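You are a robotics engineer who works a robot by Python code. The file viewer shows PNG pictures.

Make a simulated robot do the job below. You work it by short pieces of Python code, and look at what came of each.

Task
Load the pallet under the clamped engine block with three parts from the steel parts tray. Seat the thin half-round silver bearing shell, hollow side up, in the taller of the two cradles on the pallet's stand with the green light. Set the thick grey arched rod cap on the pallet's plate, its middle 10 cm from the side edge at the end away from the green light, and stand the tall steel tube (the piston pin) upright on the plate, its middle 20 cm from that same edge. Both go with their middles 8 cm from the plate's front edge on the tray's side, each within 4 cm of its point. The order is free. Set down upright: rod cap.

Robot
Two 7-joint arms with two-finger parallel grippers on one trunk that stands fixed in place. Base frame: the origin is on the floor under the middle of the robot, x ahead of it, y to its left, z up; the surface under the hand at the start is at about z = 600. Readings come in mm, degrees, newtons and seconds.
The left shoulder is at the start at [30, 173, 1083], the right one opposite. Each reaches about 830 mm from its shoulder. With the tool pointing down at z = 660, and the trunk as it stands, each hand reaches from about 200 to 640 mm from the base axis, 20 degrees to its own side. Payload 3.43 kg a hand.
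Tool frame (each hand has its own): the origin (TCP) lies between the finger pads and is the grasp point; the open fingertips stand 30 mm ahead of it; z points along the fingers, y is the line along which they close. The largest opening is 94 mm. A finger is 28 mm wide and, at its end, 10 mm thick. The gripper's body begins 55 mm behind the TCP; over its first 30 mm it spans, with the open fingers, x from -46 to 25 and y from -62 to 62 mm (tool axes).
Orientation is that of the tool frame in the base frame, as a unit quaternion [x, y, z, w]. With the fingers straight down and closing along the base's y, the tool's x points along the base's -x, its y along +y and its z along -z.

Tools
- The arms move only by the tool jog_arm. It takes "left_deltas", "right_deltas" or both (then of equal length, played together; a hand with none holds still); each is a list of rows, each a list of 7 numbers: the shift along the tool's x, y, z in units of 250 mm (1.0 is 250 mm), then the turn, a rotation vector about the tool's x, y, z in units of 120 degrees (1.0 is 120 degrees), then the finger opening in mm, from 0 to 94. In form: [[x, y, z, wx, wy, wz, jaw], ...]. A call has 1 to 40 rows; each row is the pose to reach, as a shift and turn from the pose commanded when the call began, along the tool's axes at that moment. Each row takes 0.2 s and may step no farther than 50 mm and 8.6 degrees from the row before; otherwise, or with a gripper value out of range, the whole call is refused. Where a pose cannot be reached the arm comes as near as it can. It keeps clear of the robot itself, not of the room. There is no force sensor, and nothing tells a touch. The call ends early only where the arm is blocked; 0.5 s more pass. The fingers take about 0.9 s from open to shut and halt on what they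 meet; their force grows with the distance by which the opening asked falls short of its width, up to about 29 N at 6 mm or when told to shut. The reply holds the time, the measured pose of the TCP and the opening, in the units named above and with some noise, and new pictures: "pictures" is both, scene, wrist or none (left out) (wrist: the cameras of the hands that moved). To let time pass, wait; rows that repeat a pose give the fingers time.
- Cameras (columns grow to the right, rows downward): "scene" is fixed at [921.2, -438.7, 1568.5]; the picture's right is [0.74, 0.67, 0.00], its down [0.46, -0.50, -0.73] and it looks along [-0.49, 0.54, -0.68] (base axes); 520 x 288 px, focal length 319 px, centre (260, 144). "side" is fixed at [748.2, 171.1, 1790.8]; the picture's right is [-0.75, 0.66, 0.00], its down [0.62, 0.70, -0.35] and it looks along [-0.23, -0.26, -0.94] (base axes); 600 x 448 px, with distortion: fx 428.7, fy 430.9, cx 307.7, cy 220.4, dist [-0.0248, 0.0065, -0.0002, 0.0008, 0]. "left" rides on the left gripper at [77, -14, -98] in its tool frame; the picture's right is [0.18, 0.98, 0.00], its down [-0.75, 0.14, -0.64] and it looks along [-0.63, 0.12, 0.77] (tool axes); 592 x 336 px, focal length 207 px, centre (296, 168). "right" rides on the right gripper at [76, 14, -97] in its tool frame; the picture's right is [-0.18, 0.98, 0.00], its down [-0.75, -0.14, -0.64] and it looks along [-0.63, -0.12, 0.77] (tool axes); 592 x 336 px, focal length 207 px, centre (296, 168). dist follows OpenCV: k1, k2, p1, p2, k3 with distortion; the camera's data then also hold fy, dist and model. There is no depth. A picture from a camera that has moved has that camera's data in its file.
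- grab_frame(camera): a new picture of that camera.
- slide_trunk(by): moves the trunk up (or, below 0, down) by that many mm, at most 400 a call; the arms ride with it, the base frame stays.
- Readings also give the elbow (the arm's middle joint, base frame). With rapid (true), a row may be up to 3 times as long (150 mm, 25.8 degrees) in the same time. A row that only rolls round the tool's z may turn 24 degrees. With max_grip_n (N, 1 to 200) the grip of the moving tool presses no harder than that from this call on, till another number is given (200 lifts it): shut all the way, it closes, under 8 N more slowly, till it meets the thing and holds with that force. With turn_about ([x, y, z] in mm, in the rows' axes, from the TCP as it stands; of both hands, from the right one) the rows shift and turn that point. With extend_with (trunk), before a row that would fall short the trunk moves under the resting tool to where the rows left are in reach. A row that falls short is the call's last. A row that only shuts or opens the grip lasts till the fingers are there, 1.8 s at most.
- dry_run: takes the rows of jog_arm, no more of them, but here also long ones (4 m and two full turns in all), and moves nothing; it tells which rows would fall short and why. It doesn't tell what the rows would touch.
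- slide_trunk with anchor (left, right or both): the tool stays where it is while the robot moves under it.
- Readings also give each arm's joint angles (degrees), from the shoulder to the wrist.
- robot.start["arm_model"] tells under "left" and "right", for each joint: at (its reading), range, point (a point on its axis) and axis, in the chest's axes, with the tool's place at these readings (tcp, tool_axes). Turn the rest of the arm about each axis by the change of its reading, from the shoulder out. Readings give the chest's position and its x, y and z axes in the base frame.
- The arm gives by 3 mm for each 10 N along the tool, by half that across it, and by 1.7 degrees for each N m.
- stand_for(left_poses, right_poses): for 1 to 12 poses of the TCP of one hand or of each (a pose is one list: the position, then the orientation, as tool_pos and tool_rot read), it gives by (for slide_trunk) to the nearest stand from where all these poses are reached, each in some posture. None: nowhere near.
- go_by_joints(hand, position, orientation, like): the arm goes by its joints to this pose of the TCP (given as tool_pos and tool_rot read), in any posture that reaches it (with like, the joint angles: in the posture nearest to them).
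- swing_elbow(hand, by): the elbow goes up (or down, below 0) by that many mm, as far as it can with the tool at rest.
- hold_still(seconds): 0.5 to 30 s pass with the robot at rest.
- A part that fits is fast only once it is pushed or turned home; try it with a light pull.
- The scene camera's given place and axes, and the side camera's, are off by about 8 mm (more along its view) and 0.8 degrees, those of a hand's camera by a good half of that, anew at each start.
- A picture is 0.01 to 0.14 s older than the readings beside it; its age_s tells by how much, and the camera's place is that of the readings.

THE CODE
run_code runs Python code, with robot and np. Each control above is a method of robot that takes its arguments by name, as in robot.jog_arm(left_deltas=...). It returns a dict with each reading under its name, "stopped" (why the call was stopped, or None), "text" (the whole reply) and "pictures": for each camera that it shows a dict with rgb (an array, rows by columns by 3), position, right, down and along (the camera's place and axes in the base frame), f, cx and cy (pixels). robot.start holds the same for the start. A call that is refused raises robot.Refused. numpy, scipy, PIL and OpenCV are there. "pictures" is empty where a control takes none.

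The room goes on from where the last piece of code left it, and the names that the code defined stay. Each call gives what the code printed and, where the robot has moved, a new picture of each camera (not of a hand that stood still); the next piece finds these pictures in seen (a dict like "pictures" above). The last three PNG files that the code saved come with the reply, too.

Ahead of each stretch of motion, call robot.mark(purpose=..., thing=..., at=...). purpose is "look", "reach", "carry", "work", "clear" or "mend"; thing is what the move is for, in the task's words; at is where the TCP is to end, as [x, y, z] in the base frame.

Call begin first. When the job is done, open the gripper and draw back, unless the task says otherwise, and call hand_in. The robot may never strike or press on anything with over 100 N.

Request:
begin()

```text
The code runs in /workdir/runs/start0.
time: 0.0
left_tool_pos: [435.2, 267.0, 1209.1]
left_tool_rot: [0.001, 1.0, 0.0, 0.0]
left_finger_gap: 93.9
left_joint angles: [-1.2, 13.2, 2.9, 76.5, -20.7, 91.6, 3.7]
left_elbow: [137.3, 276.3, 1371.9]
right_tool_pos: [411.8, -117.8, 1246.4]
right_tool_rot: [0.0, 1.0, 0.0, 0.0]
right_finger_gap: 93.9
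right_joint angles: [-21.5, 16.3, 4.8, 75.4, -19.4, 97.1, 25.3]
right_elbow: [143.6, -232.6, 1380.0]
trunk travel left (down, up): [-200.0, 210.0]
chest position: [-0.1, 0.1, 1083.1]
chest axes: [[1.0, -0.0002, 0.0], [0.0002, 1.0, 0.0], [0.0, 0.0, 1.0]]
at 0 s; pictures: scene, right, left, side
```

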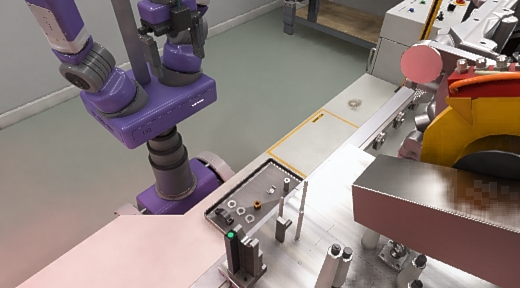

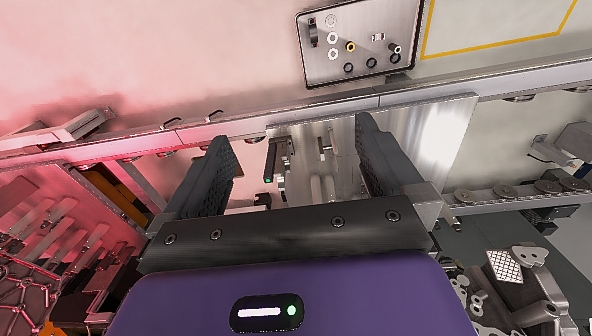

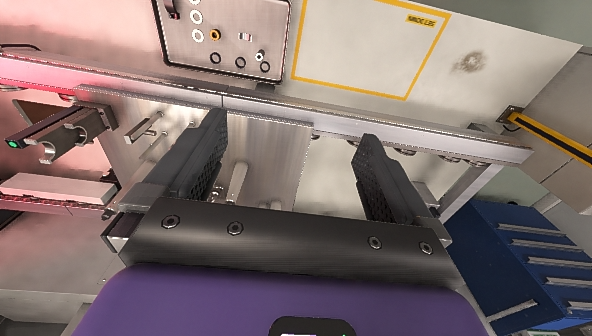

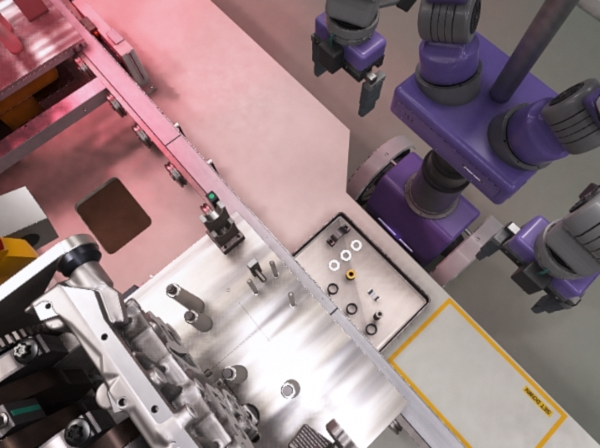

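```python
import cv2, json
from PIL import Image
S=robot.start
print(S.keys())
for k,v in S['pictures'].items():
    print(k,{a:(b if a!='rgb' else b.shape) for a,b in v.items()})
print(S['arm_model'])
def crop(img,x0,y0,x1,y1,s,name,grid=True):
    c=img[y0:y1,x0:x1]
    c=cv2.resize(c,None,fx=s,fy=s,interpolation=cv2.INTER_CUBIC)
    c=np.ascontiguousarray(c)
    if grid:
        st=10 if s>=5 else 20
        for x in range((x0//st+1)*st,x1,st):
            X=int((x-x0+0.5)*s); cv2.line(c,(X,0),(X,8),(255,255,0),1); cv2.putText(c,str(x),(X-12,20),cv2.FONT_HERSHEY_SIMPLEX,0.38,(255,255,0),1)
        for y in range((y0//st+1)*st,y1,st):
            Y=int((y-y0+0.5)*s); cv2.line(c,(0,Y),(8,Y),(255,255,0),1); cv2.putText(c,str(y),(10,Y+4),cv2.FONT_HERSHEY_SIMPLEX,0.38,(255,255,0),1)
    Image.fromarray(c).save(name)
P=S['pictures']
crop(P['scene']['rgb'],190,140,370,288,6,'a.png')
crop(P['side']['rgb'],180,170,440,400,4,'b.png')
crop(P['right']['rgb'],250,0,490,220,5,'c.png')
```

```text
dict_keys(['stopped', 'text', 'time', 'left_tool_pos', 'left_tool_rot', 'left_finger_gap', 'left_joint angles', 'left_elbow', 'right_tool_pos', 'right_tool_rot', 'right_finger_gap', 'right_joint angles', 'right_elbow', 'trunk travel left (down, up)', 'chest position', 'chest axes', 'pictures', 'arm_model'])
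scene {'position': array([ 921.2, -438.7, 1568.5]), 'right': array([0.7382, 0.6746, 0.    ]), 'down': array([ 0.4603, -0.5037, -0.7311]), 'along': array([-0.4932,  0.5396, -0.6823]), 'f': 319.3, 'cx': 260.0, 'cy': 144.0, 'age_s': 0.135, 'rgb': (288, 520, 3)}
right {'position': array([ 337.1, -103.9, 1343.1]), 'right': array([ 1.855e-01,  9.826e-01, -4.000e-04]), 'down': array([ 0.7539, -0.142 ,  0.6414]), 'along': array([ 0.6302, -0.1194, -0.7672]), 'f': 206.8, 'cx': 296.0, 'cy': 168.0, 'age_s': 0.117, 'rgb': (336, 592, 3)}
left {'position': array([ 360.5,  254. , 1306.3]), 'right': array([-1.851e-01,  9.827e-01, -1.000e-04]), 'down': array([0.7524, 0.1418, 0.6433]), 'along': array([ 0.6322,  0.119 , -0.7656]), 'f': 206.8, 'cx': 296.0, 'cy': 168.0, 'age_s': 0.138, 'rgb': (336, 592, 3)}
side {'position': array([ 748.2,  171.1, 1790.8]), 'right': array([-0.7499,  0.6616,  0.    ]), 'down': array([ 0.6205,  0.7034, -0.3468]), 'along': array([-0.2294, -0.2601, -0.9379]), 'f': 428.7, 'cx': 307.7, 'cy': 220.4, 'fy': 430.9, 'dist': array([-0.0248,  0.0065, -0.0002,  0.0008,  0.    ]), 'model': 'radial', 'age_s': 0.112, 'rgb': (448, 600, 3)}
{'left': {'at': [-1.17, 13.21, 2.91, 76.54, -20.67, 91.62, 3.65], 'range': [[-129.0, 129.0], [-84.0, 118.0], [-147.0, 147.0], [2.0, 147.0], [-164.0, 164.0], [-115.0, 115.0], [-172.0, 172.0]], 'point': [[30.0, 119.2, -148.5], [30.0, 173.4, 0.0], [52.1, 205.3, 88.6], [138.1, 274.5, 288.6], [233.0, 281.0, 324.5], [434.9, 268.1, 330.3], [434.9, 268.1, 260.2]], 'axis': [[0.0, 0.3429, 0.9394], [0.0204, 0.9392, -0.3428], [-0.2284, -0.3295, -0.9161], [0.0698, 0.933, -0.3529], [-0.9976, 0.0639, -0.0284], [0.0639, 0.998, 0.0], [-0.0001, 0.0, 1.0]], 'slides': [False, False, False, False, False, False, False], 'tcp': [434.9, 268.1, 125.2], 'tool_axes':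 [[-1.0, 0.0002, -0.0001], [0.0002, 1.0, 0.0], [0.0001, 0.0, -1.0]]}, 'right': {'at': [-21.45, 16.3, 4.81, 75.44, -19.42, 97.09, 25.26], 'range': [[-129.0, 129.0], [-84.0, 118.0], [-147.0, 147.0], [2.0, 147.0], [-164.0, 164.0], [-115.0, 115.0], [-172.0, 172.0]], 'point': [[30.0, -119.2, -148.5], [30.0, -173.4, 0.0], [55.3, -196.0, 90.6], [144.7, -230.8, 297.9], [231.5, -202.9, 342.9], [413.1, -117.3, 367.9], [413.1, -117.3, 297.9]], 'axis': [[0.0, 0.3429, -0.9394], [-0.3658, 0.8743, 0.3191], [0.2611, -0.2327, 0.9368], [-0.4394, 0.8355, 0.33], [0.8975, 0.4233, 0.1234], [-0.4266, 0.9044, 0.0001], [0.0, 0.0001, -1.0]], 'slides': [False, False, False, False, False, False, False], 'tcp': [413.1, -117.2, 162.9], 'tool_axes': [[-1.0, 0.0002, 0.0], [0.0002, 1.0, 0.0001], [0.0, 0.0001, -1.0]]}}
at 0 s; pictures: a.png, b.png, c.png
```

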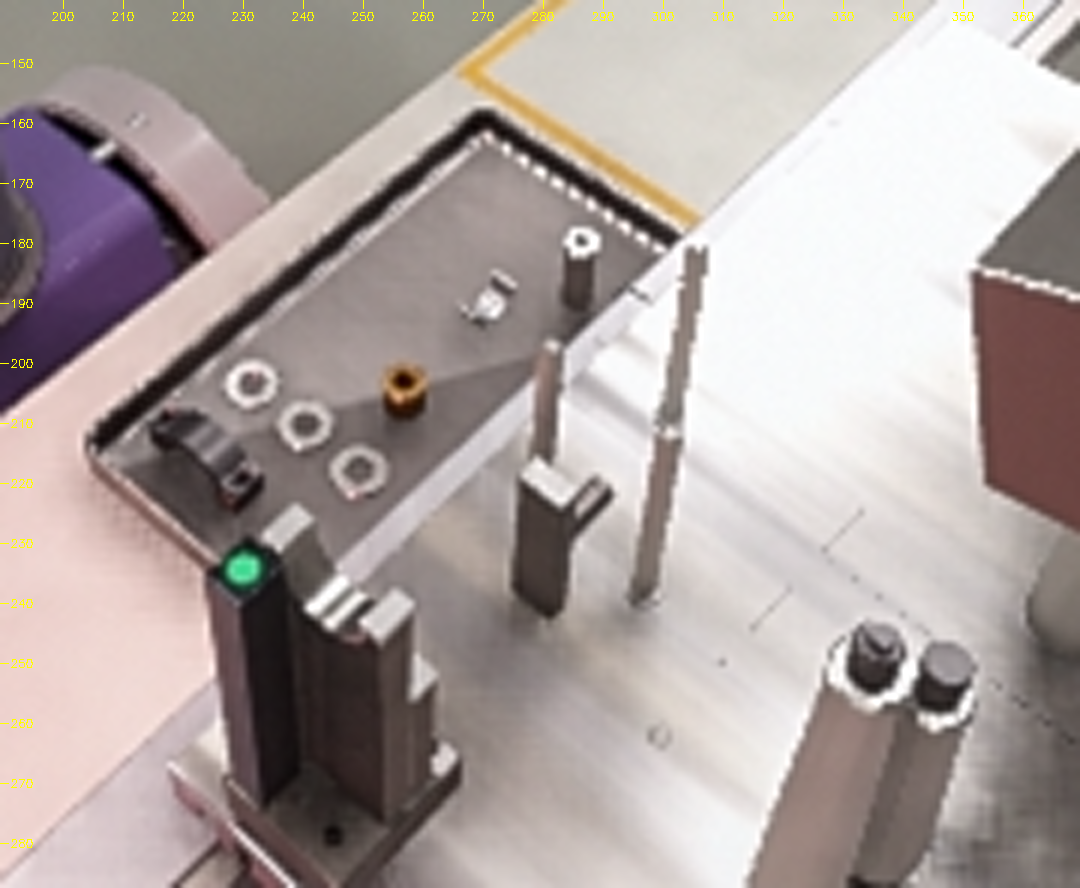

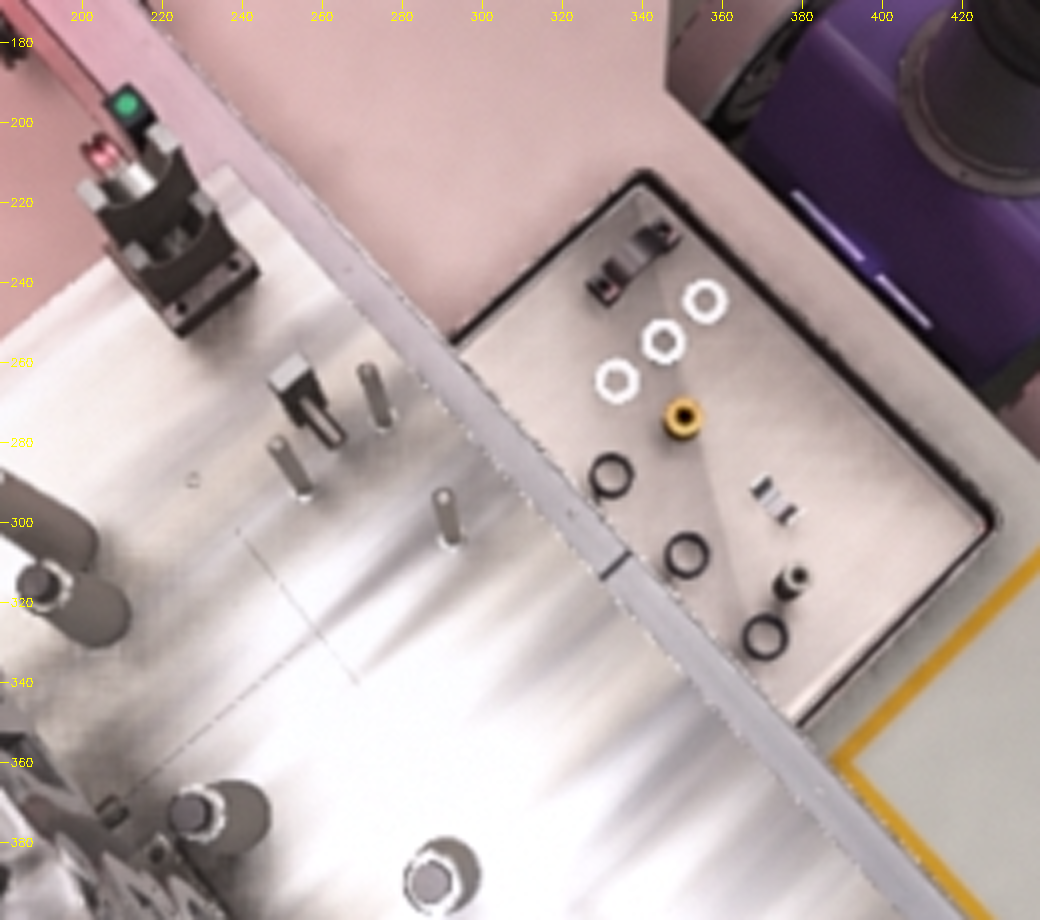

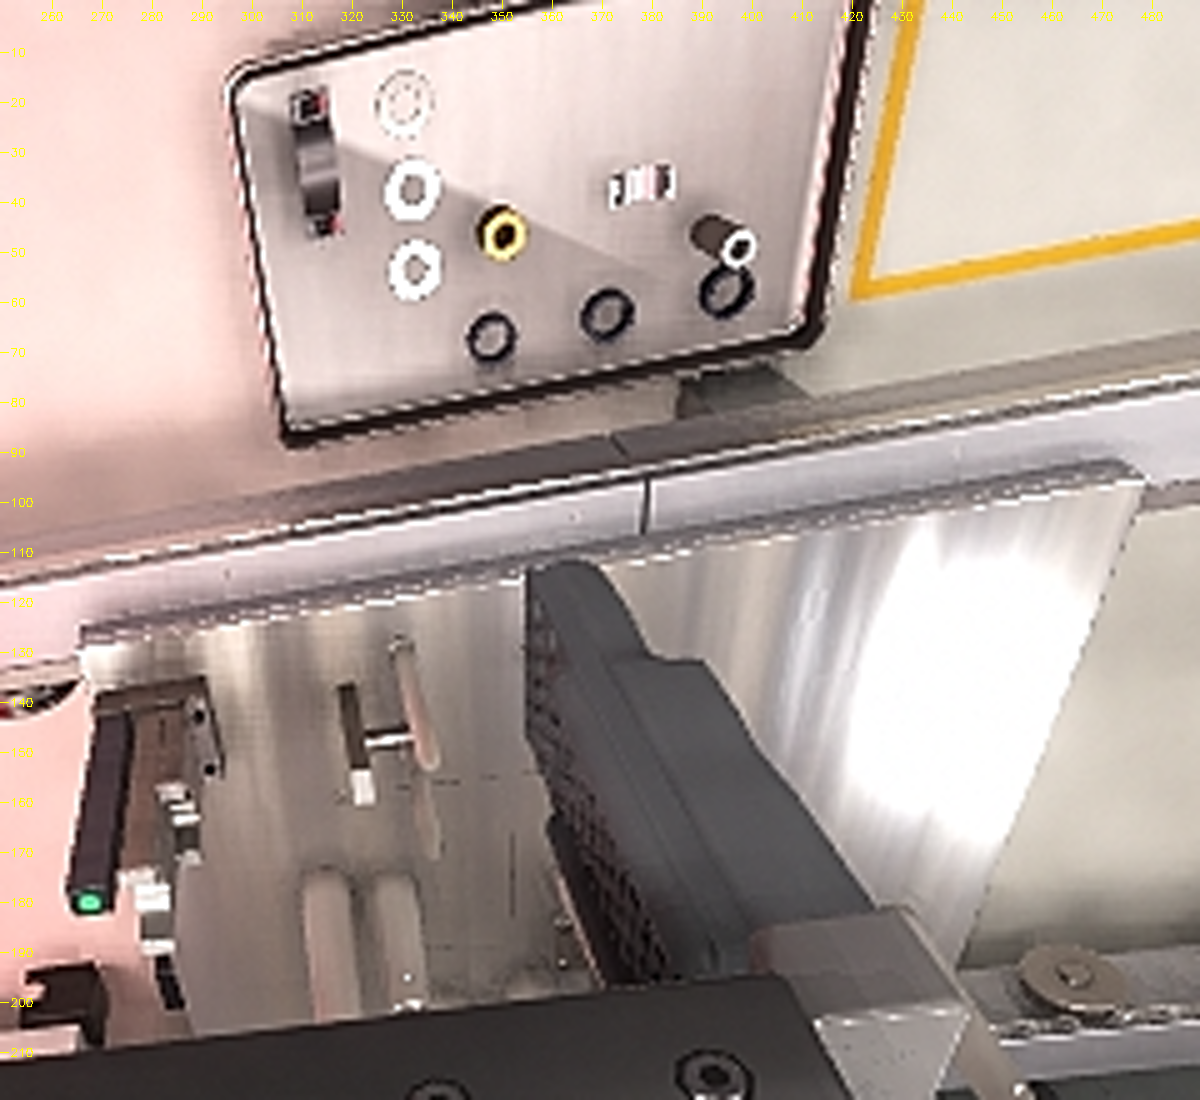

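```python
crop(P['left']['rgb'],0,70,200,220,6,'a.png')
crop(P['left']['rgb'],140,0,340,200,5,'b.png')
crop(P['side']['rgb'],0,0,600,448,2,'c.png')
```

```text
at 0 s; pictures: a.png, b.png, c.png
```

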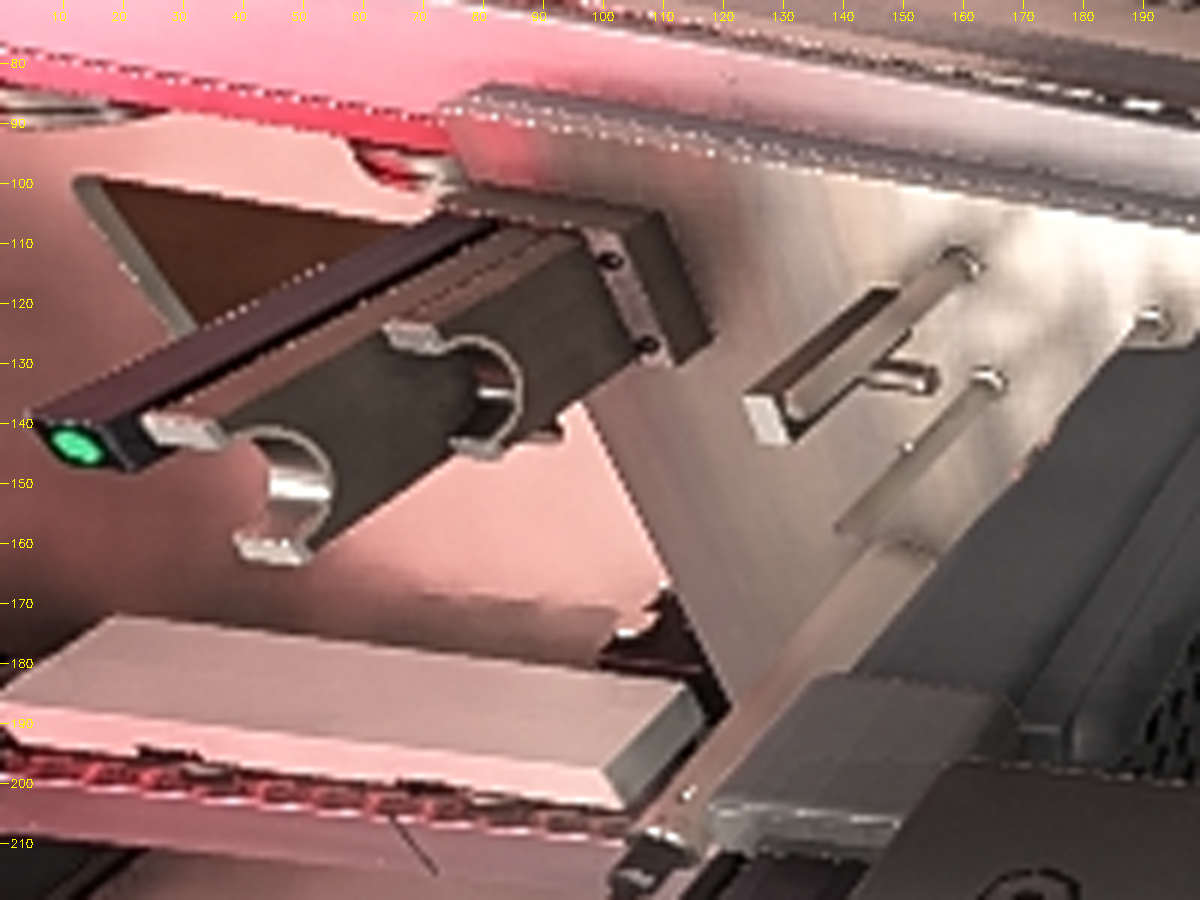

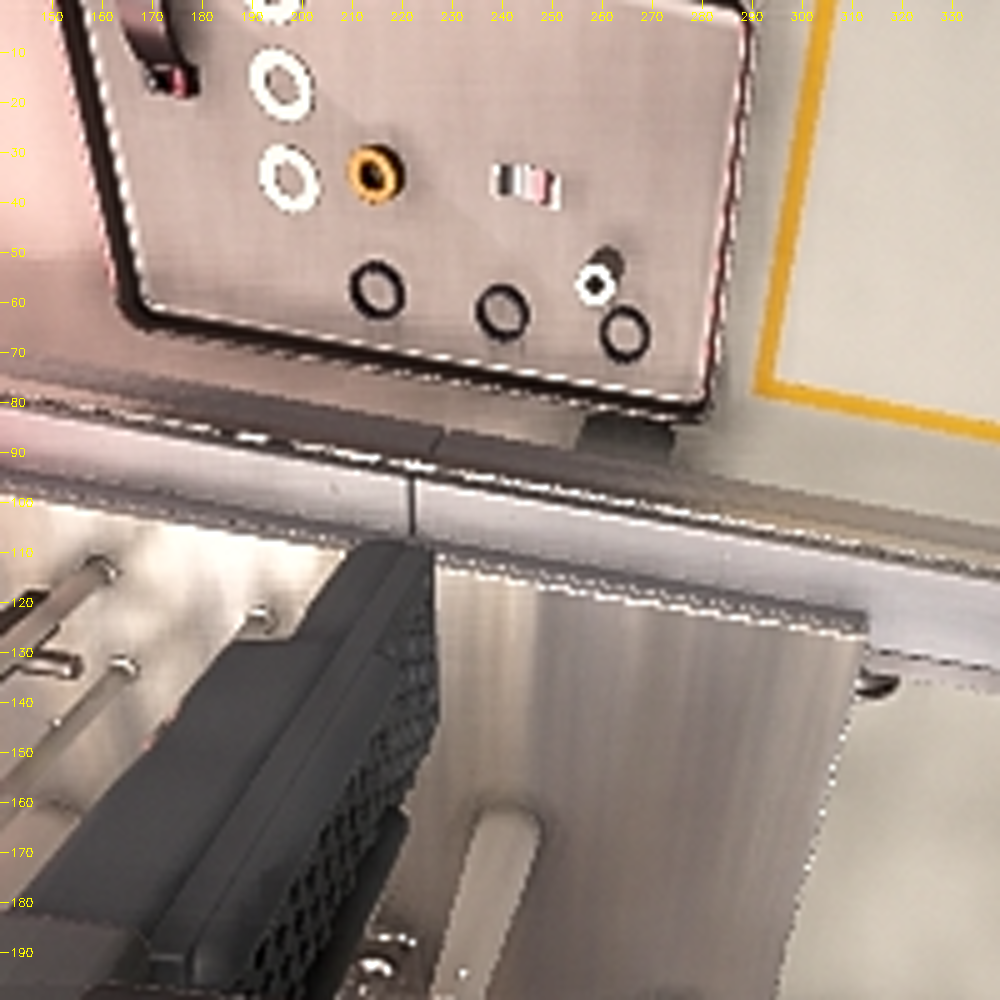

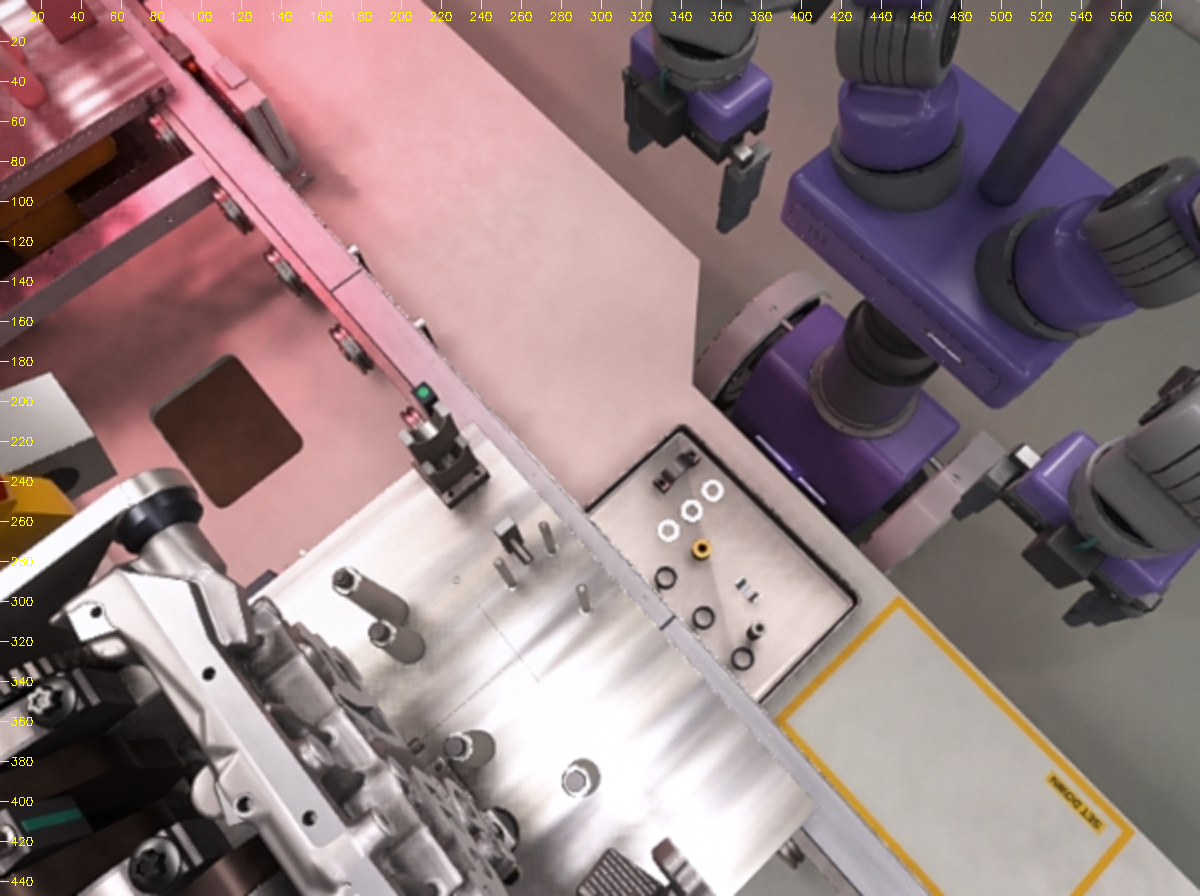

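```python
from scipy.spatial.transform import Rotation as Rot
from scipy.optimize import least_squares
def camR(c): 
    M=np.array([c['right'],c['down'],c['along']]).T
    u,s,vt=np.linalg.svd(M); return u@vt
def proj(c,X,d=None):
    X=np.atleast_2d(np.array(X,float)); R=camR(c); p=np.array(c['position'],float)
    if d is not None:
        p=p+R@d[:3]; R=R@Rot.from_rotvec(d[3:]).as_matrix()
    Y=(X-p)@R; x=Y[:,0]/Y[:,2]; y=Y[:,1]/Y[:,2]
    if 'dist' in c and c['dist'] is not None:
        k1,k2,p1,p2,k3=c['dist']; r2=x*x+y*y; f=1+k1*r2+k2*r2*r2+k3*r2**3
        x,y=x*f+2*p1*x*y+p2*(r2+2*x*x), y*f+p1*(r2+2*y*y)+2*p2*x*y
    return np.stack([c['f']*x+c['cx'],c.get('fy',c['f'])*y+c['cy']],1)
def ray(c,uv,d=None):
    R=camR(c); p=np.array(c['position'],float)
    if d is not None:
        p=p+R@d[:3]; R=R@Rot.from_rotvec(d[3:]).as_matrix()
    x=(uv[0]-c['cx'])/c['f']; y=(uv[1]-c['cy'])/c.get('fy',c['f'])
    if 'dist' in c and c['dist'] is not None:
        x,y=cv2.undistortPoints(np.array([[[x,y]]],float),np.eye(3),np.array(c['dist'],float))[0,0]
    v=R@np.array([x,y,1.]); return p,v/np.linalg.norm(v)
def onz(c,uv,z,d=None):
    p,v=ray(c,uv,d); return p+v*(z-p[2])/v[2]
def tri(rs):
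    A=np.zeros((3,3));b=np.zeros(3)
    for p,v in rs:
        M=np.eye(3)-np.outer(v,v);A+=M;b+=M@p
    X=np.linalg.solve(A,b); return X,[round(float(np.linalg.norm(np.cross(X-p,v))),1) for p,v in rs]
cams={'sc0':P['scene'],'sd0':P['side'],'r0':P['right'],'l0':P['left']}
mount={'sc0':'scene','sd0':'side','r0':'right','l0':'left'}
sc=lambda X,Y:('sc0',(190+X/6,140+Y/6))
sd=lambda X,Y:('sd0',(180+X/4,170+Y/4))
sd2=lambda X,Y:('sd0',(X/2,Y/2))
rr=lambda X,Y:('r0',(250+X/5,Y/5))
lA=lambda X,Y:('l0',(X/6,70+Y/6))
lB=lambda X,Y:('l0',(140+X/5,Y/5))
obs={
'green':[sc(243,570),sd(127,104),rr(90,902),lA(77,445)],
'brass':[sc(405,380),sd(684,416),rr(505,235),lB(373,174)],
'pintop':[sc(581,240),sd(800,576),rr(739,248),lB(595,285)],
'w1':[sc(251,384),sd(705,301),rr(404,104)],
'w2':[sc(305,424),sd(663,341),rr(412,189),lB(282,84)],
'w3':[sc(358,470),sd(617,381),rr(415,270),lB(289,178)],
'r1':[sd(611,475),rr(491,337),lB(377,290)],
'r2':[sd(687,555),rr(607,314),lB(503,312)],
'r3':[sd(765,636),rr(726,291),lB(625,334)],
'tape':[sc(470,72),sd(840,763),rr(862,290),lB(765,388)],
'plFR':[sd(228,168),rr(82,645),lA(445,108)],
'plFL':[rr(1143,483),lB(866,632),sd2(815,815)],
'blocktop':[sc(545,482),sd(292,372),rr(363,787),lA(768,420)],
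'seam1':[sd(630,553),rr(648,479),lB(411,476)],
'seam2':[sd(602,578),rr(646,533),lB(412,535)],
'shell':[sc(489,300),sd(776,501),rr(643,184),lB(526,184)],
'capA':[sd(661,235),rr(310,104),sc(172,424)],
'capB':[sd(606,288),rr(323,223),sc(240,483),lB(172,79)],
'holeA':[sd(234,266),rr(199,716),lA(609,260)],
'holeB':[sd(181,306),rr(209,769),lA(647,344)],
'hiA':[sd(162,138),lA(185,431),sc(288,531),rr(137,882)],
'hiB':[sd(91,192),lA(272,548),sc(387,615),rr(157,937)],
}
for k,o in obs.items():
    X,e=tri([ray(cams[c],uv) for c,uv in o]); print(k,X.round(1),e)
def bundle(obs,verbose=True,sig=0.5):
    ms=['scene','side','right','left']; ks=list(obs)
    X0=np.array([tri([ray(cams[c],uv) for c,uv in obs[k]])[0] for k in ks])
    def res(x):
        D={m:x[6*i:6*i+6]*np.array([1,1,1,.001,.001,.001]) for i,m in enumerate(ms)}; Xs=x[24:].reshape(-1,3); r=[]
        for k,X in zip(ks,Xs):
            for c,uv in obs[k]: r+=list((proj(cams[c],X,D[mount[c]])[0]-uv)/sig)
        for i,m in enumerate(ms):
            s=1 if i<2 else .55
            r+=list(x[6*i:6*i+6]/(s*np.array([5,5,8,9,9,9])))
        return np.array(r)
    o=least_squares(res,np.r_[np.zeros(24),X0.ravel()],loss='soft_l1')
    x=o.x; D={m:x[6*i:6*i+6]*np.array([1,1,1,.001,.001,.001]) for i,m in enumerate(ms)}
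    Xs=dict(zip(ks,x[24:].reshape(-1,3)))
    if verbose:
        for m in ms: print(m,D[m][:3].round(1),np.degrees(D[m][3:]).round(2))
        for k in ks: print(k,Xs[k].round(1),[(c,round(float(np.linalg.norm(proj(cams[c],Xs[k],D[mount[c]])[0]-uv)),1)) for c,uv in obs[k]])
    return D,Xs
D,XS=bundle(obs)
```

```text
green [ 655.9 -222.9  990.7] [12.5, 8.6, 8.3, 9.7]
brass [478.1  45.9 659.9] [14.4, 7.8, 15.1, 11.4]
pintop [502.2 171.2 692.3] [14.3, 8.0, 18.3, 9.7]
w1 [407.3 -11.1 654.1] [10.8, 14.2, 9.9]
w2 [448.3  -4.3 641.6] [15.1, 8.0, 13.9, 12.2]
w3 [491.2  -5.3 640.3] [14.7, 8.3, 14.1, 11.7]
r1 [546.7  37.4 610.7] [6.9, 7.1, 5.9]
r2 [545.5 112.2 610.6] [7.5, 7.8, 5.8]
r3 [544.2 186.4 612.3] [7.9, 8.7, 6.0]
tape [505.5 223.6 774.7] [114.5, 87.3, 39.4, 52.9]
plFR [ 624.6 -242.1  797.3] [4.8, 6.4, 6.2]
plFL [631.1 352.  787.2] [9.5, 2.0, 7.8]
blocktop [675.6 -83.6 906. ] [12.4, 8.0, 12.6, 10.2]
seam1 [595.6  95.8 759.8] [6.5, 7.0, 4.8]
seam2 [621.9  95.9 771.4] [8.8, 10.0, 7.5]
shell [469.7 126.7 651. ] [13.5, 8.1, 15.8, 9.1]
capA [398.3 -63.6 661.8] [14.0, 8.2, 10.4]
capB [454.3 -58.1 648.7] [7.9, 13.4, 16.3, 13.6]
holeA [ 665.3 -178.2  827.7] [5.2, 6.4, 5.8]
holeB [ 704.5 -179.5  827.1] [5.5, 7.1, 6.7]
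hiA [ 653.  -199.5  983. ] [8.6, 9.6, 12.7, 8.6]
hiB [ 697.9 -199.7  980.6] [8.1, 10.6, 11.5, 10.5]
scene [ 7.5  3.2 -1.1] [-1.76  0.3   0.03]
side [-0.9 -2.6 -2.1] [-0.22 -0.18  0.68]
right [ 2.2 -0.1 -5.2] [ 0.01  0.4  -0.27]
left [-1.7 -1.5  0.3] [ 0.2  -0.14  0.4 ]
green [ 664.2 -229.8  978.4] [('sc0', 0.2), ('sd0', 0.2), ('r0', 0.1), ('l0', 0.1)]
brass [484.1  44.5 621.6] [('sc0', 0.3), ('sd0', 0.2), ('r0', 0.2), ('l0', 0.3)]
pintop [509.5 174.7 654.4] [('sc0', 0.4), ('sd0', 0.3), ('r0', 0.2), ('l0', 0.1)]
w1 [409.5  -9.1 601.8] [('sc0', 0.1), ('sd0', 0.1), ('r0', 0.1)]
w2 [452.9  -7.6 602.1] [('sc0', 0.1), ('sd0', 0.1), ('r0', 0.2), ('l0', 0.1)]
w3 [497.7  -8.8 602.2] [('sc0', 0.2), ('sd0', 0.2), ('r0', 0.2), ('l0', 0.1)]
r1 [547.   38.2 605.8] [('sd0', 0.0), ('r0', 0.2), ('l0', 0.2)]
r2 [546.  113.5 605.6] [('sd0', 0.1), ('r0', 0.0), ('l0', 0.1)]
r3 [544.9 188.  607.3] [('sd0', 0.2), ('r0', 0.1), ('l0', 0.4)]
tape [562.9 279.4 600.2] [('sc0', 53.3), ('sd0', 0.5), ('r0', 0.4), ('l0', 0.4)]
plFR [ 624.  -243.   795.6] [('sd0', 0.7), ('r0', 0.7), ('l0', 0.4)]
plFL [633.4 354.8 785.8] [('r0', 0.4), ('l0', 2.0), ('sd0', 0.3)]
blocktop [685.9 -88.5 889.1] [('sc0', 0.3), ('sd0', 0.6), ('r0', 0.3), ('l0', 0.2)]
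seam1 [595.8  96.7 757.5] [('sd0', 0.2), ('r0', 0.2), ('l0', 0.2)]
seam2 [621.7  97.1 771.5] [('sd0', 0.5), ('r0', 1.2), ('l0', 0.9)]
shell [475.  128.4 609.8] [('sc0', 0.9), ('sd0', 0.2), ('r0', 0.6), ('l0', 0.6)]
capA [399.6 -64.2 609.9] [('sd0', 0.4), ('r0', 0.2), ('sc0', 0.2)]
capB [459.5 -63.1 610.8] [('sd0', 0.5), ('r0', 0.4), ('sc0', 0.6), ('l0', 0.4)]
holeA [ 665.  -178.7  825.8] [('sd0', 0.2), ('r0', 0.1), ('l0', 0.2)]
holeB [ 704.4 -180.   825.1] [('sd0', 0.2), ('r0', 0.1), ('l0', 0.2)]
hiA [ 661.3 -206.1  969.9] [('sd0', 0.2), ('l0', 0.5), ('sc0', 0.2), ('r0', 0.4)]
hiB [ 707.7 -206.3  969.3] [('sd0', 0.5), ('l0', 0.3), ('sc0', 0.2), ('r0', 1.5)]
at 0 s; pictures: none, as the robot has not moved
```

```python
obs['tape']=[sd(840,763),rr(862,290),lB(765,388)]
D,XS=bundle(obs)
crop(P['side']['rgb'],220,320,440,448,5,'a.png')
crop(P['scene']['rgb'],300,20,520,288,4,'b.png')
crop(P['side']['rgb'],0,220,260,448,4,'c.png')
```

```text
scene [5.9 4.2 0. ] [-1.76  0.24 -0.38]
side [-1.1 -2.1 -3.4] [-0.16 -0.19  0.84]
right [ 2.5 -0.1 -5.6] [ 0.02  0.23 -0.26]
left [-2.  -1.4 -0. ] [ 0.21 -0.18  0.44]
green [ 664.  -231.1  978.1] [('sc0', 0.1), ('sd0', 0.2), ('r0', 0.2), ('l0', 0.1)]
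brass [483.9  43.5 620.6] [('sc0', 0.2), ('sd0', 0.2), ('r0', 0.2), ('l0', 0.3)]
pintop [509.5 173.9 653.7] [('sc0', 0.1), ('sd0', 0.2), ('r0', 0.3), ('l0', 0.1)]
w1 [409.1 -10.1 600.1] [('sc0', 0.1), ('sd0', 0.1), ('r0', 0.1)]
w2 [452.7  -8.6 600.7] [('sc0', 0.0), ('sd0', 0.1), ('r0', 0.2), ('l0', 0.1)]
w3 [497.5  -9.8 601.2] [('sc0', 0.1), ('sd0', 0.2), ('r0', 0.2), ('l0', 0.1)]
r1 [547.1  37.1 604. ] [('sd0', 0.0), ('r0', 0.2), ('l0', 0.2)]
r2 [546.3 112.5 603.6] [('sd0', 0.1), ('r0', 0.0), ('l0', 0.1)]
r3 [545.4 187.3 605.1] [('sd0', 0.2), ('r0', 0.1), ('l0', 0.3)]
tape [564.5 279.5 593.7] [('sd0', 0.2), ('r0', 0.1), ('l0', 0.3)]
plFR [ 623.8 -244.5  795.1] [('sd0', 0.6), ('r0', 0.7), ('l0', 0.4)]
plFL [634.4 354.6 783.7] [('r0', 0.4), ('l0', 2.0), ('sd0', 0.3)]
blocktop [685.6 -89.5 889. ] [('sc0', 0.3), ('sd0', 0.4), ('r0', 0.3), ('l0', 0.2)]
seam1 [596.1  95.8 756.1] [('sd0', 0.2), ('r0', 0.2), ('l0', 0.2)]
seam2 [622.1  96.2 770.2] [('sd0', 0.5), ('r0', 1.2), ('l0', 0.9)]
shell [475.  127.7 608.9] [('sc0', 0.6), ('sd0', 0.3), ('r0', 0.5), ('l0', 0.6)]
capA [399.2 -65.3 607.9] [('sd0', 0.4), ('r0', 0.2), ('sc0', 0.2)]
capB [459.2 -64.3 609.4] [('sd0', 0.6), ('r0', 0.4), ('sc0', 0.6), ('l0', 0.3)]
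holeA [ 664.9 -180.2  825.2] [('sd0', 0.2), ('r0', 0.1), ('l0', 0.1)]
holeB [ 704.4 -181.5  824.5] [('sd0', 0.3), ('r0', 0.1), ('l0', 0.3)]
hiA [ 661.1 -207.4  969.6] [('sd0', 0.2), ('l0', 0.5), ('sc0', 0.1), ('r0', 0.5)]
hiB [ 707.6 -207.4  969.3] [('sd0', 0.6), ('l0', 0.3), ('sc0', 0.3), ('r0', 1.5)]
at 0 s; pictures: a.png, b.png, c.png
```

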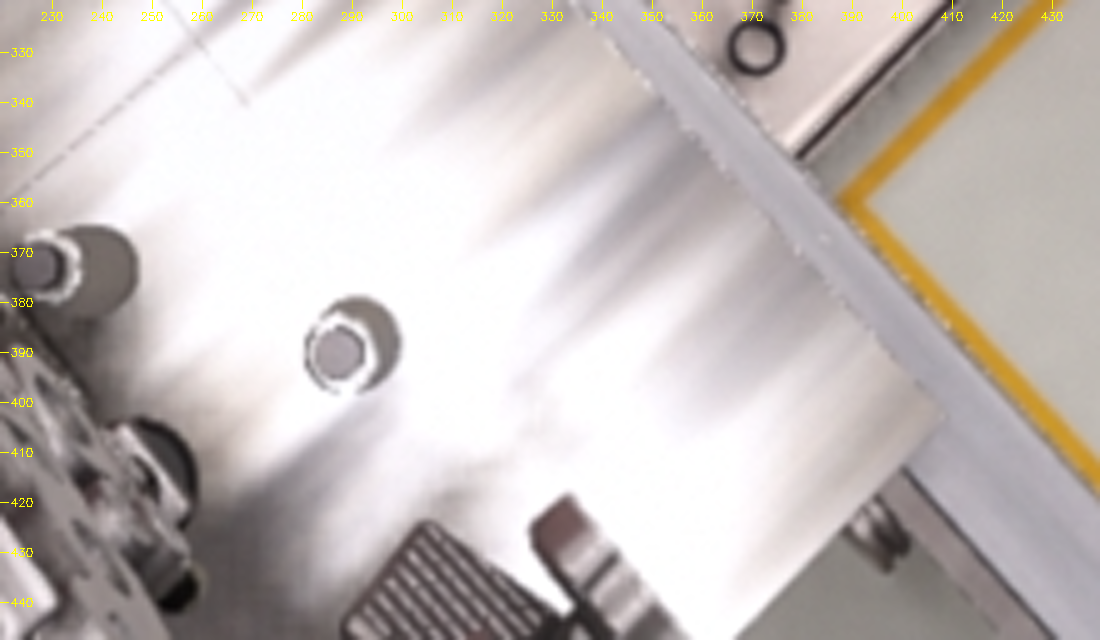

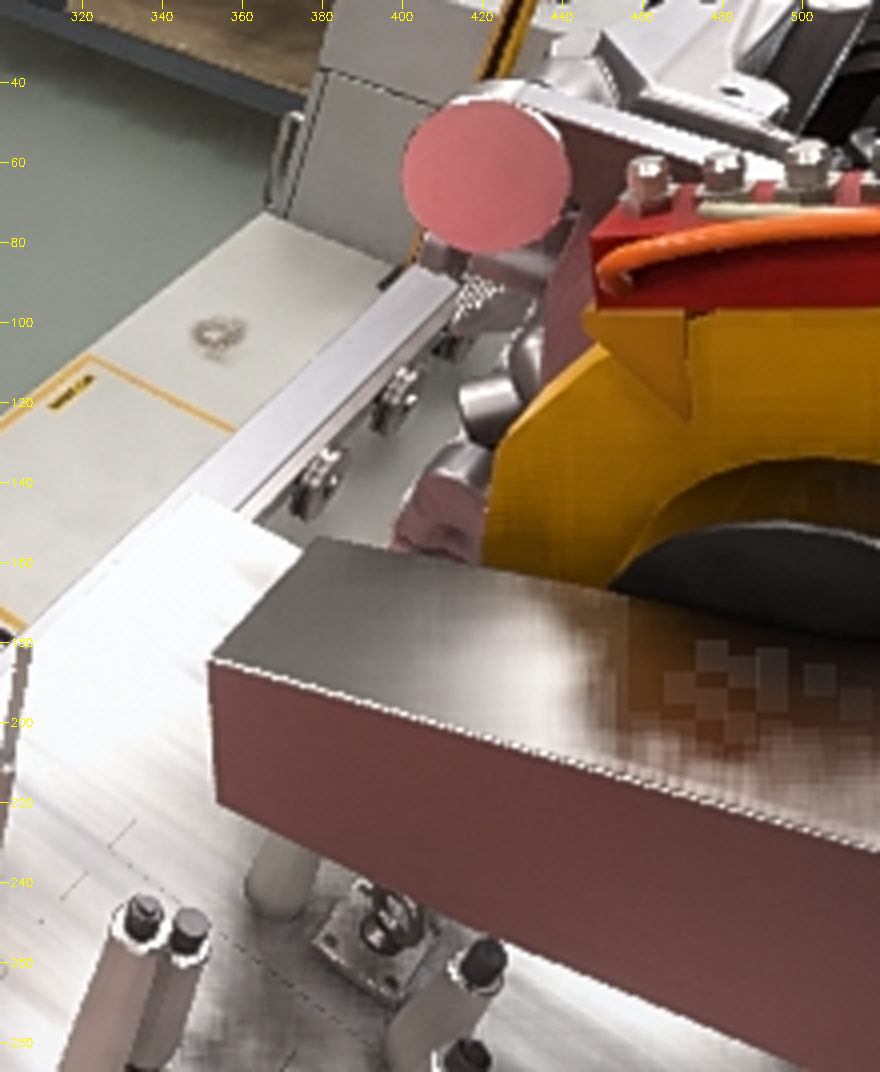

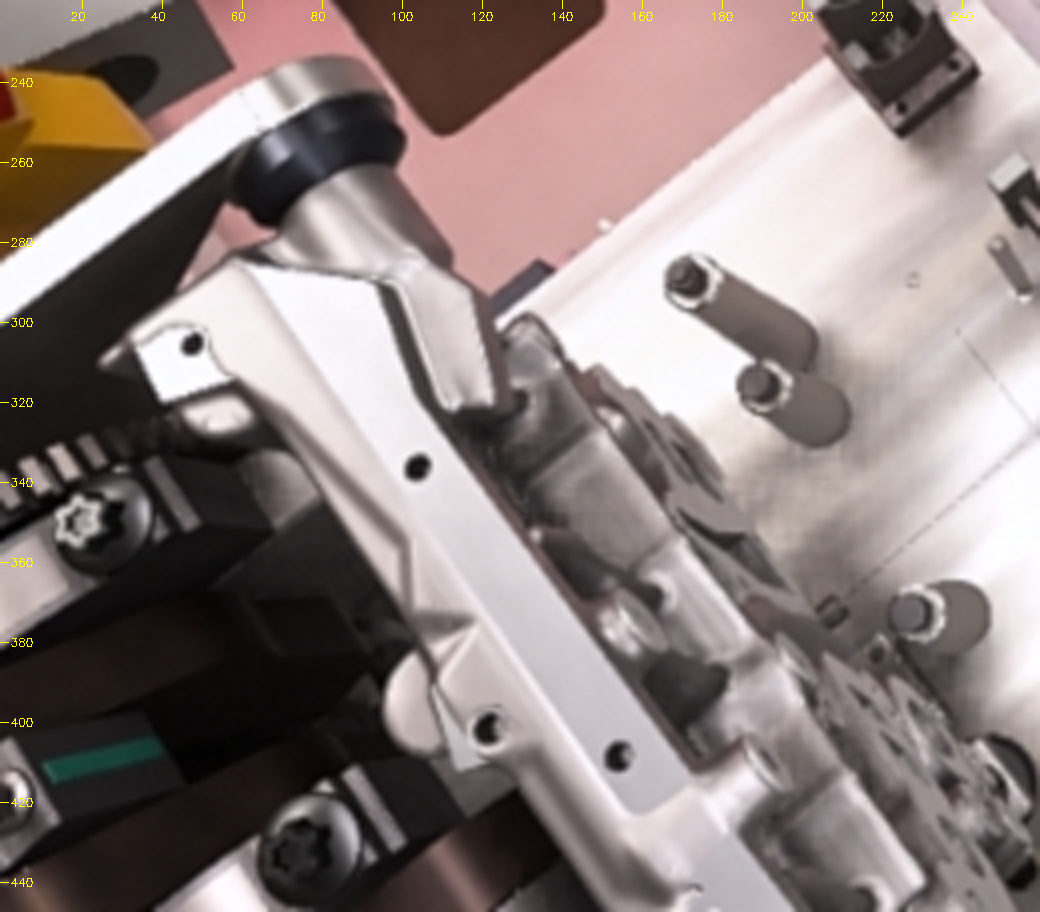

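```python
def T(*o): 
    X,e=tri([ray(cams[c],uv,D[mount[c]]) for c,uv in o]); return X.round(1),e
def Z(o,z): return onz(cams[o[0]],o[1],z,D[mount[o[0]]]).round(1)
print('disc',T(('sc0',(421,64)),('sd0',(79,238))))
print('post1 top',T(('sc0',(336,248)),('sd0',(171,287))))
print('post2 top',T(('sc0',(347,250)),('sd0',(189,315))))
for n,uv in dict(p3base=(239,374),p4base=(291,388),p1base=(195,305),p2base=(204,323),FL=(408.5,402.5),FR=(237,212),Ledge=(367,447),Redge=(140,288),pinA=(275.5,275),pinB=(255,292),pinC=(292,305)).items(): print(n,Z(('sd0',uv),790))
print(Z(('sc0',(347,142)),790),T(('sc0',(347,142)),('sd0',(408.5,402.5)),rr(1143,483),lB(866,632)))
def ortho(c,d,z,x0,x1,y0,y1,s,name=None,step=50):
    xs=np.arange(x1,x0,-1/s); ys=np.arange(y1,y0,-1/s)
    G=np.stack(np.meshgrid(xs,ys,indexing='ij'),-1); X=np.c_[G.reshape(-1,2),np.full(G.shape[0]*G.shape[1],z)]
    uv=(proj(c,X,d)-0.5).reshape(len(xs),len(ys),2).astype(np.float32)
    im=cv2.remap(c['rgb'],uv[...,0],uv[...,1],cv2.INTER_CUBIC)
    for x in range(int(np.ceil(x0/step))*step,int(x1),step):
        Y=int((x1-x)*s); cv2.line(im,(0,Y),(10,Y),(255,0,0),1); cv2.putText(im,str(x),(12,Y+4),0,0.4,(255,0,0),1)
        for y in range(int(np.ceil(y0/step))*step,int(y1),step): cv2.circle(im,(int((y1-y)*s),Y),1,(0,120,255),-1)
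    for y in range(int(np.ceil(y0/step))*step,int(y1),step):
        X_=int((y1-y)*s); cv2.line(im,(X_,0),(X_,10),(255,0,0),1); cv2.putText(im,str(y),(X_-12,22),0,0.4,(255,0,0),1)
    if name: Image.fromarray(im).save(name)
    return im
ortho(cams['sd0'],D['side'],790,560,1000,-320,420,1.5,'a.png')
ortho(cams['l0'],D['left'],790,560,1000,-320,420,1.5,'b.png')
ortho(cams['r0'],D['right'],790,560,1000,-320,420,1.5,'c.png');
```

```text
disc (array([ 842. ,  -87.2, 1380.9]), [6.6, 6.6])
post1 top (array([ 838.7, -123.9, 1002.1]), [2.0, 2.0])
post2 top (array([850.2, -77.8, 941.3]), [0.4, 0.4])
p3base [862.6  56.3 790. ]
p4base [796.  155.3 790. ]
p1base [ 843.5 -130.8  790. ]
p2base [852.9 -83.9 790. ]
FL [626.7 348.3 790. ]
FR [ 624.3 -245.3  790. ]
Ledge [754.3 349.4 790. ]
Redge [ 917.1 -251.   790. ]
pinA [657.2 -58.1 790. ]
pinB [719.5 -59.8 790. ]
pinC [674.9  21.6 790. ]
[618.7 356.7 790. ] (array([625.1, 346.9, 797.6]), [3.2, 2.5, 3.5, 3.1])
at 0 s; pictures: a.png, b.png, c.png
```

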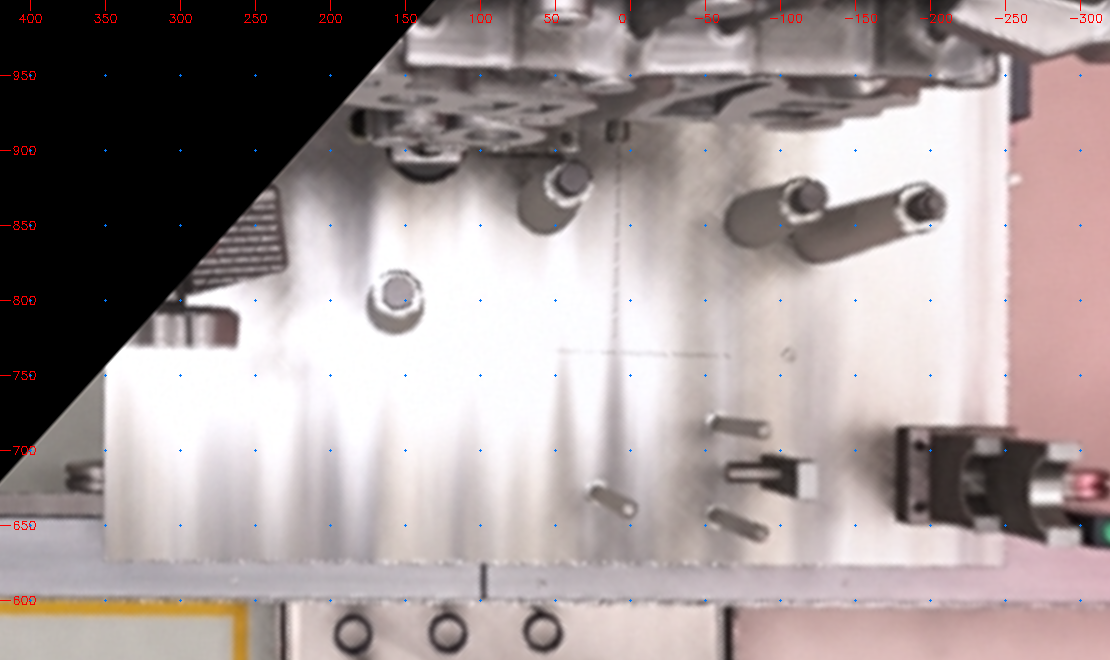

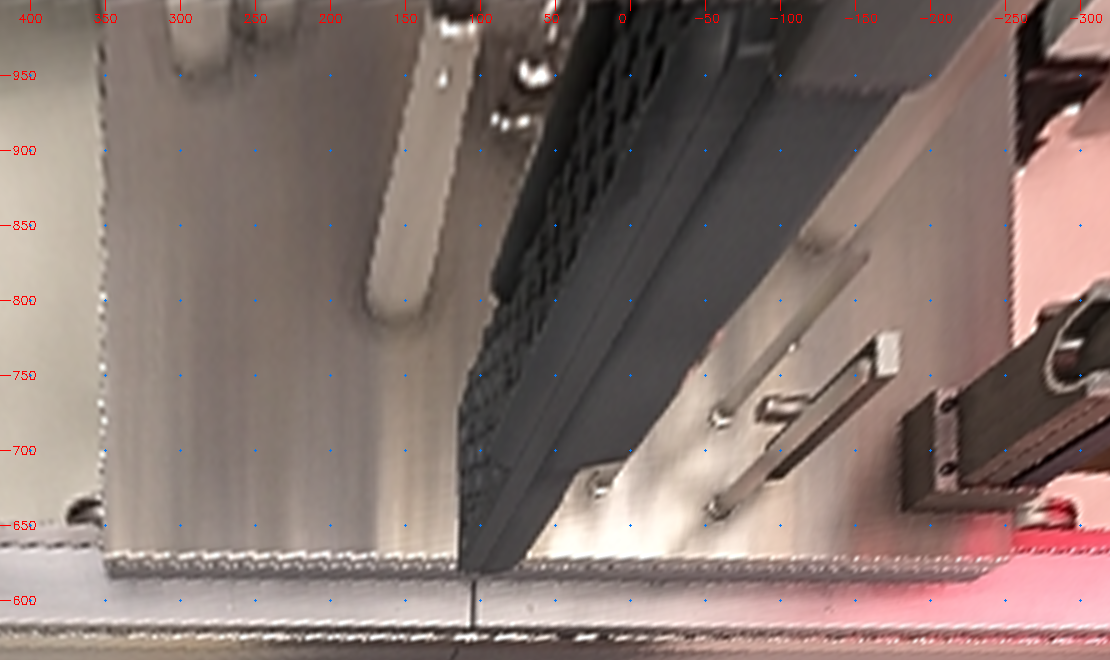

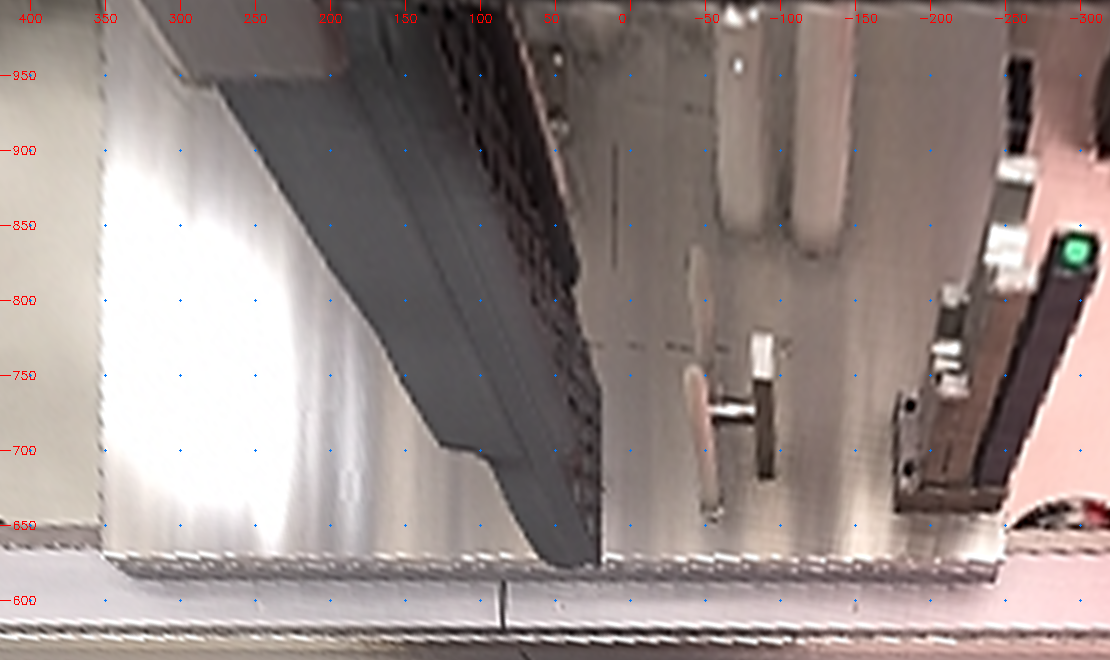

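```python
def avg(cam,n=8):
    fr=[robot.grab_frame(camera=cam)['pictures'][cam] for i in range(n)]
    c=dict(fr[-1]); c['rgb']=np.mean([f['rgb'].astype(float) for f in fr],0).round().astype(np.uint8)
    for k in ['position','right','down','along']: c[k]=np.mean([f[k] for f in fr],0)
    return c
for k,m in mount.items(): cams[k]['rgb']=avg(m,6)['rgb']
ks=['sd0','l0','r0','sc0']
def quad(z,x0,x1,y0,y1,s,name,ks=ks,step=10):
    ims=[ortho(cams[k],D[mount[k]],z,x0,x1,y0,y1,s,step=step) for k in ks]
    if len(ims)%2: ims.append(ims[0]*0)
    Image.fromarray(np.vstack([np.hstack(ims[i:i+2]) for i in range(0,len(ims),2)])).save(name)
quad(970,635,735,-260,-160,5.5,'a.png')
quad(612,440,540,90,200,5,'b.png')
quad(612,380,480,-115,-15,5,'c.png')
print(T(('sc0',(353,184)),('sd0',(25,186))),T(('sc0',(379,153)),('sd0',(58,237))))
```

```text
(array([ 864.1, -231.5, 1318.7]), [0.8, 0.8]) (array([ 864.9, -157.2, 1303.3]), [5.9, 5.9])
at 0 s; pictures: a.png, b.png, c.png
```

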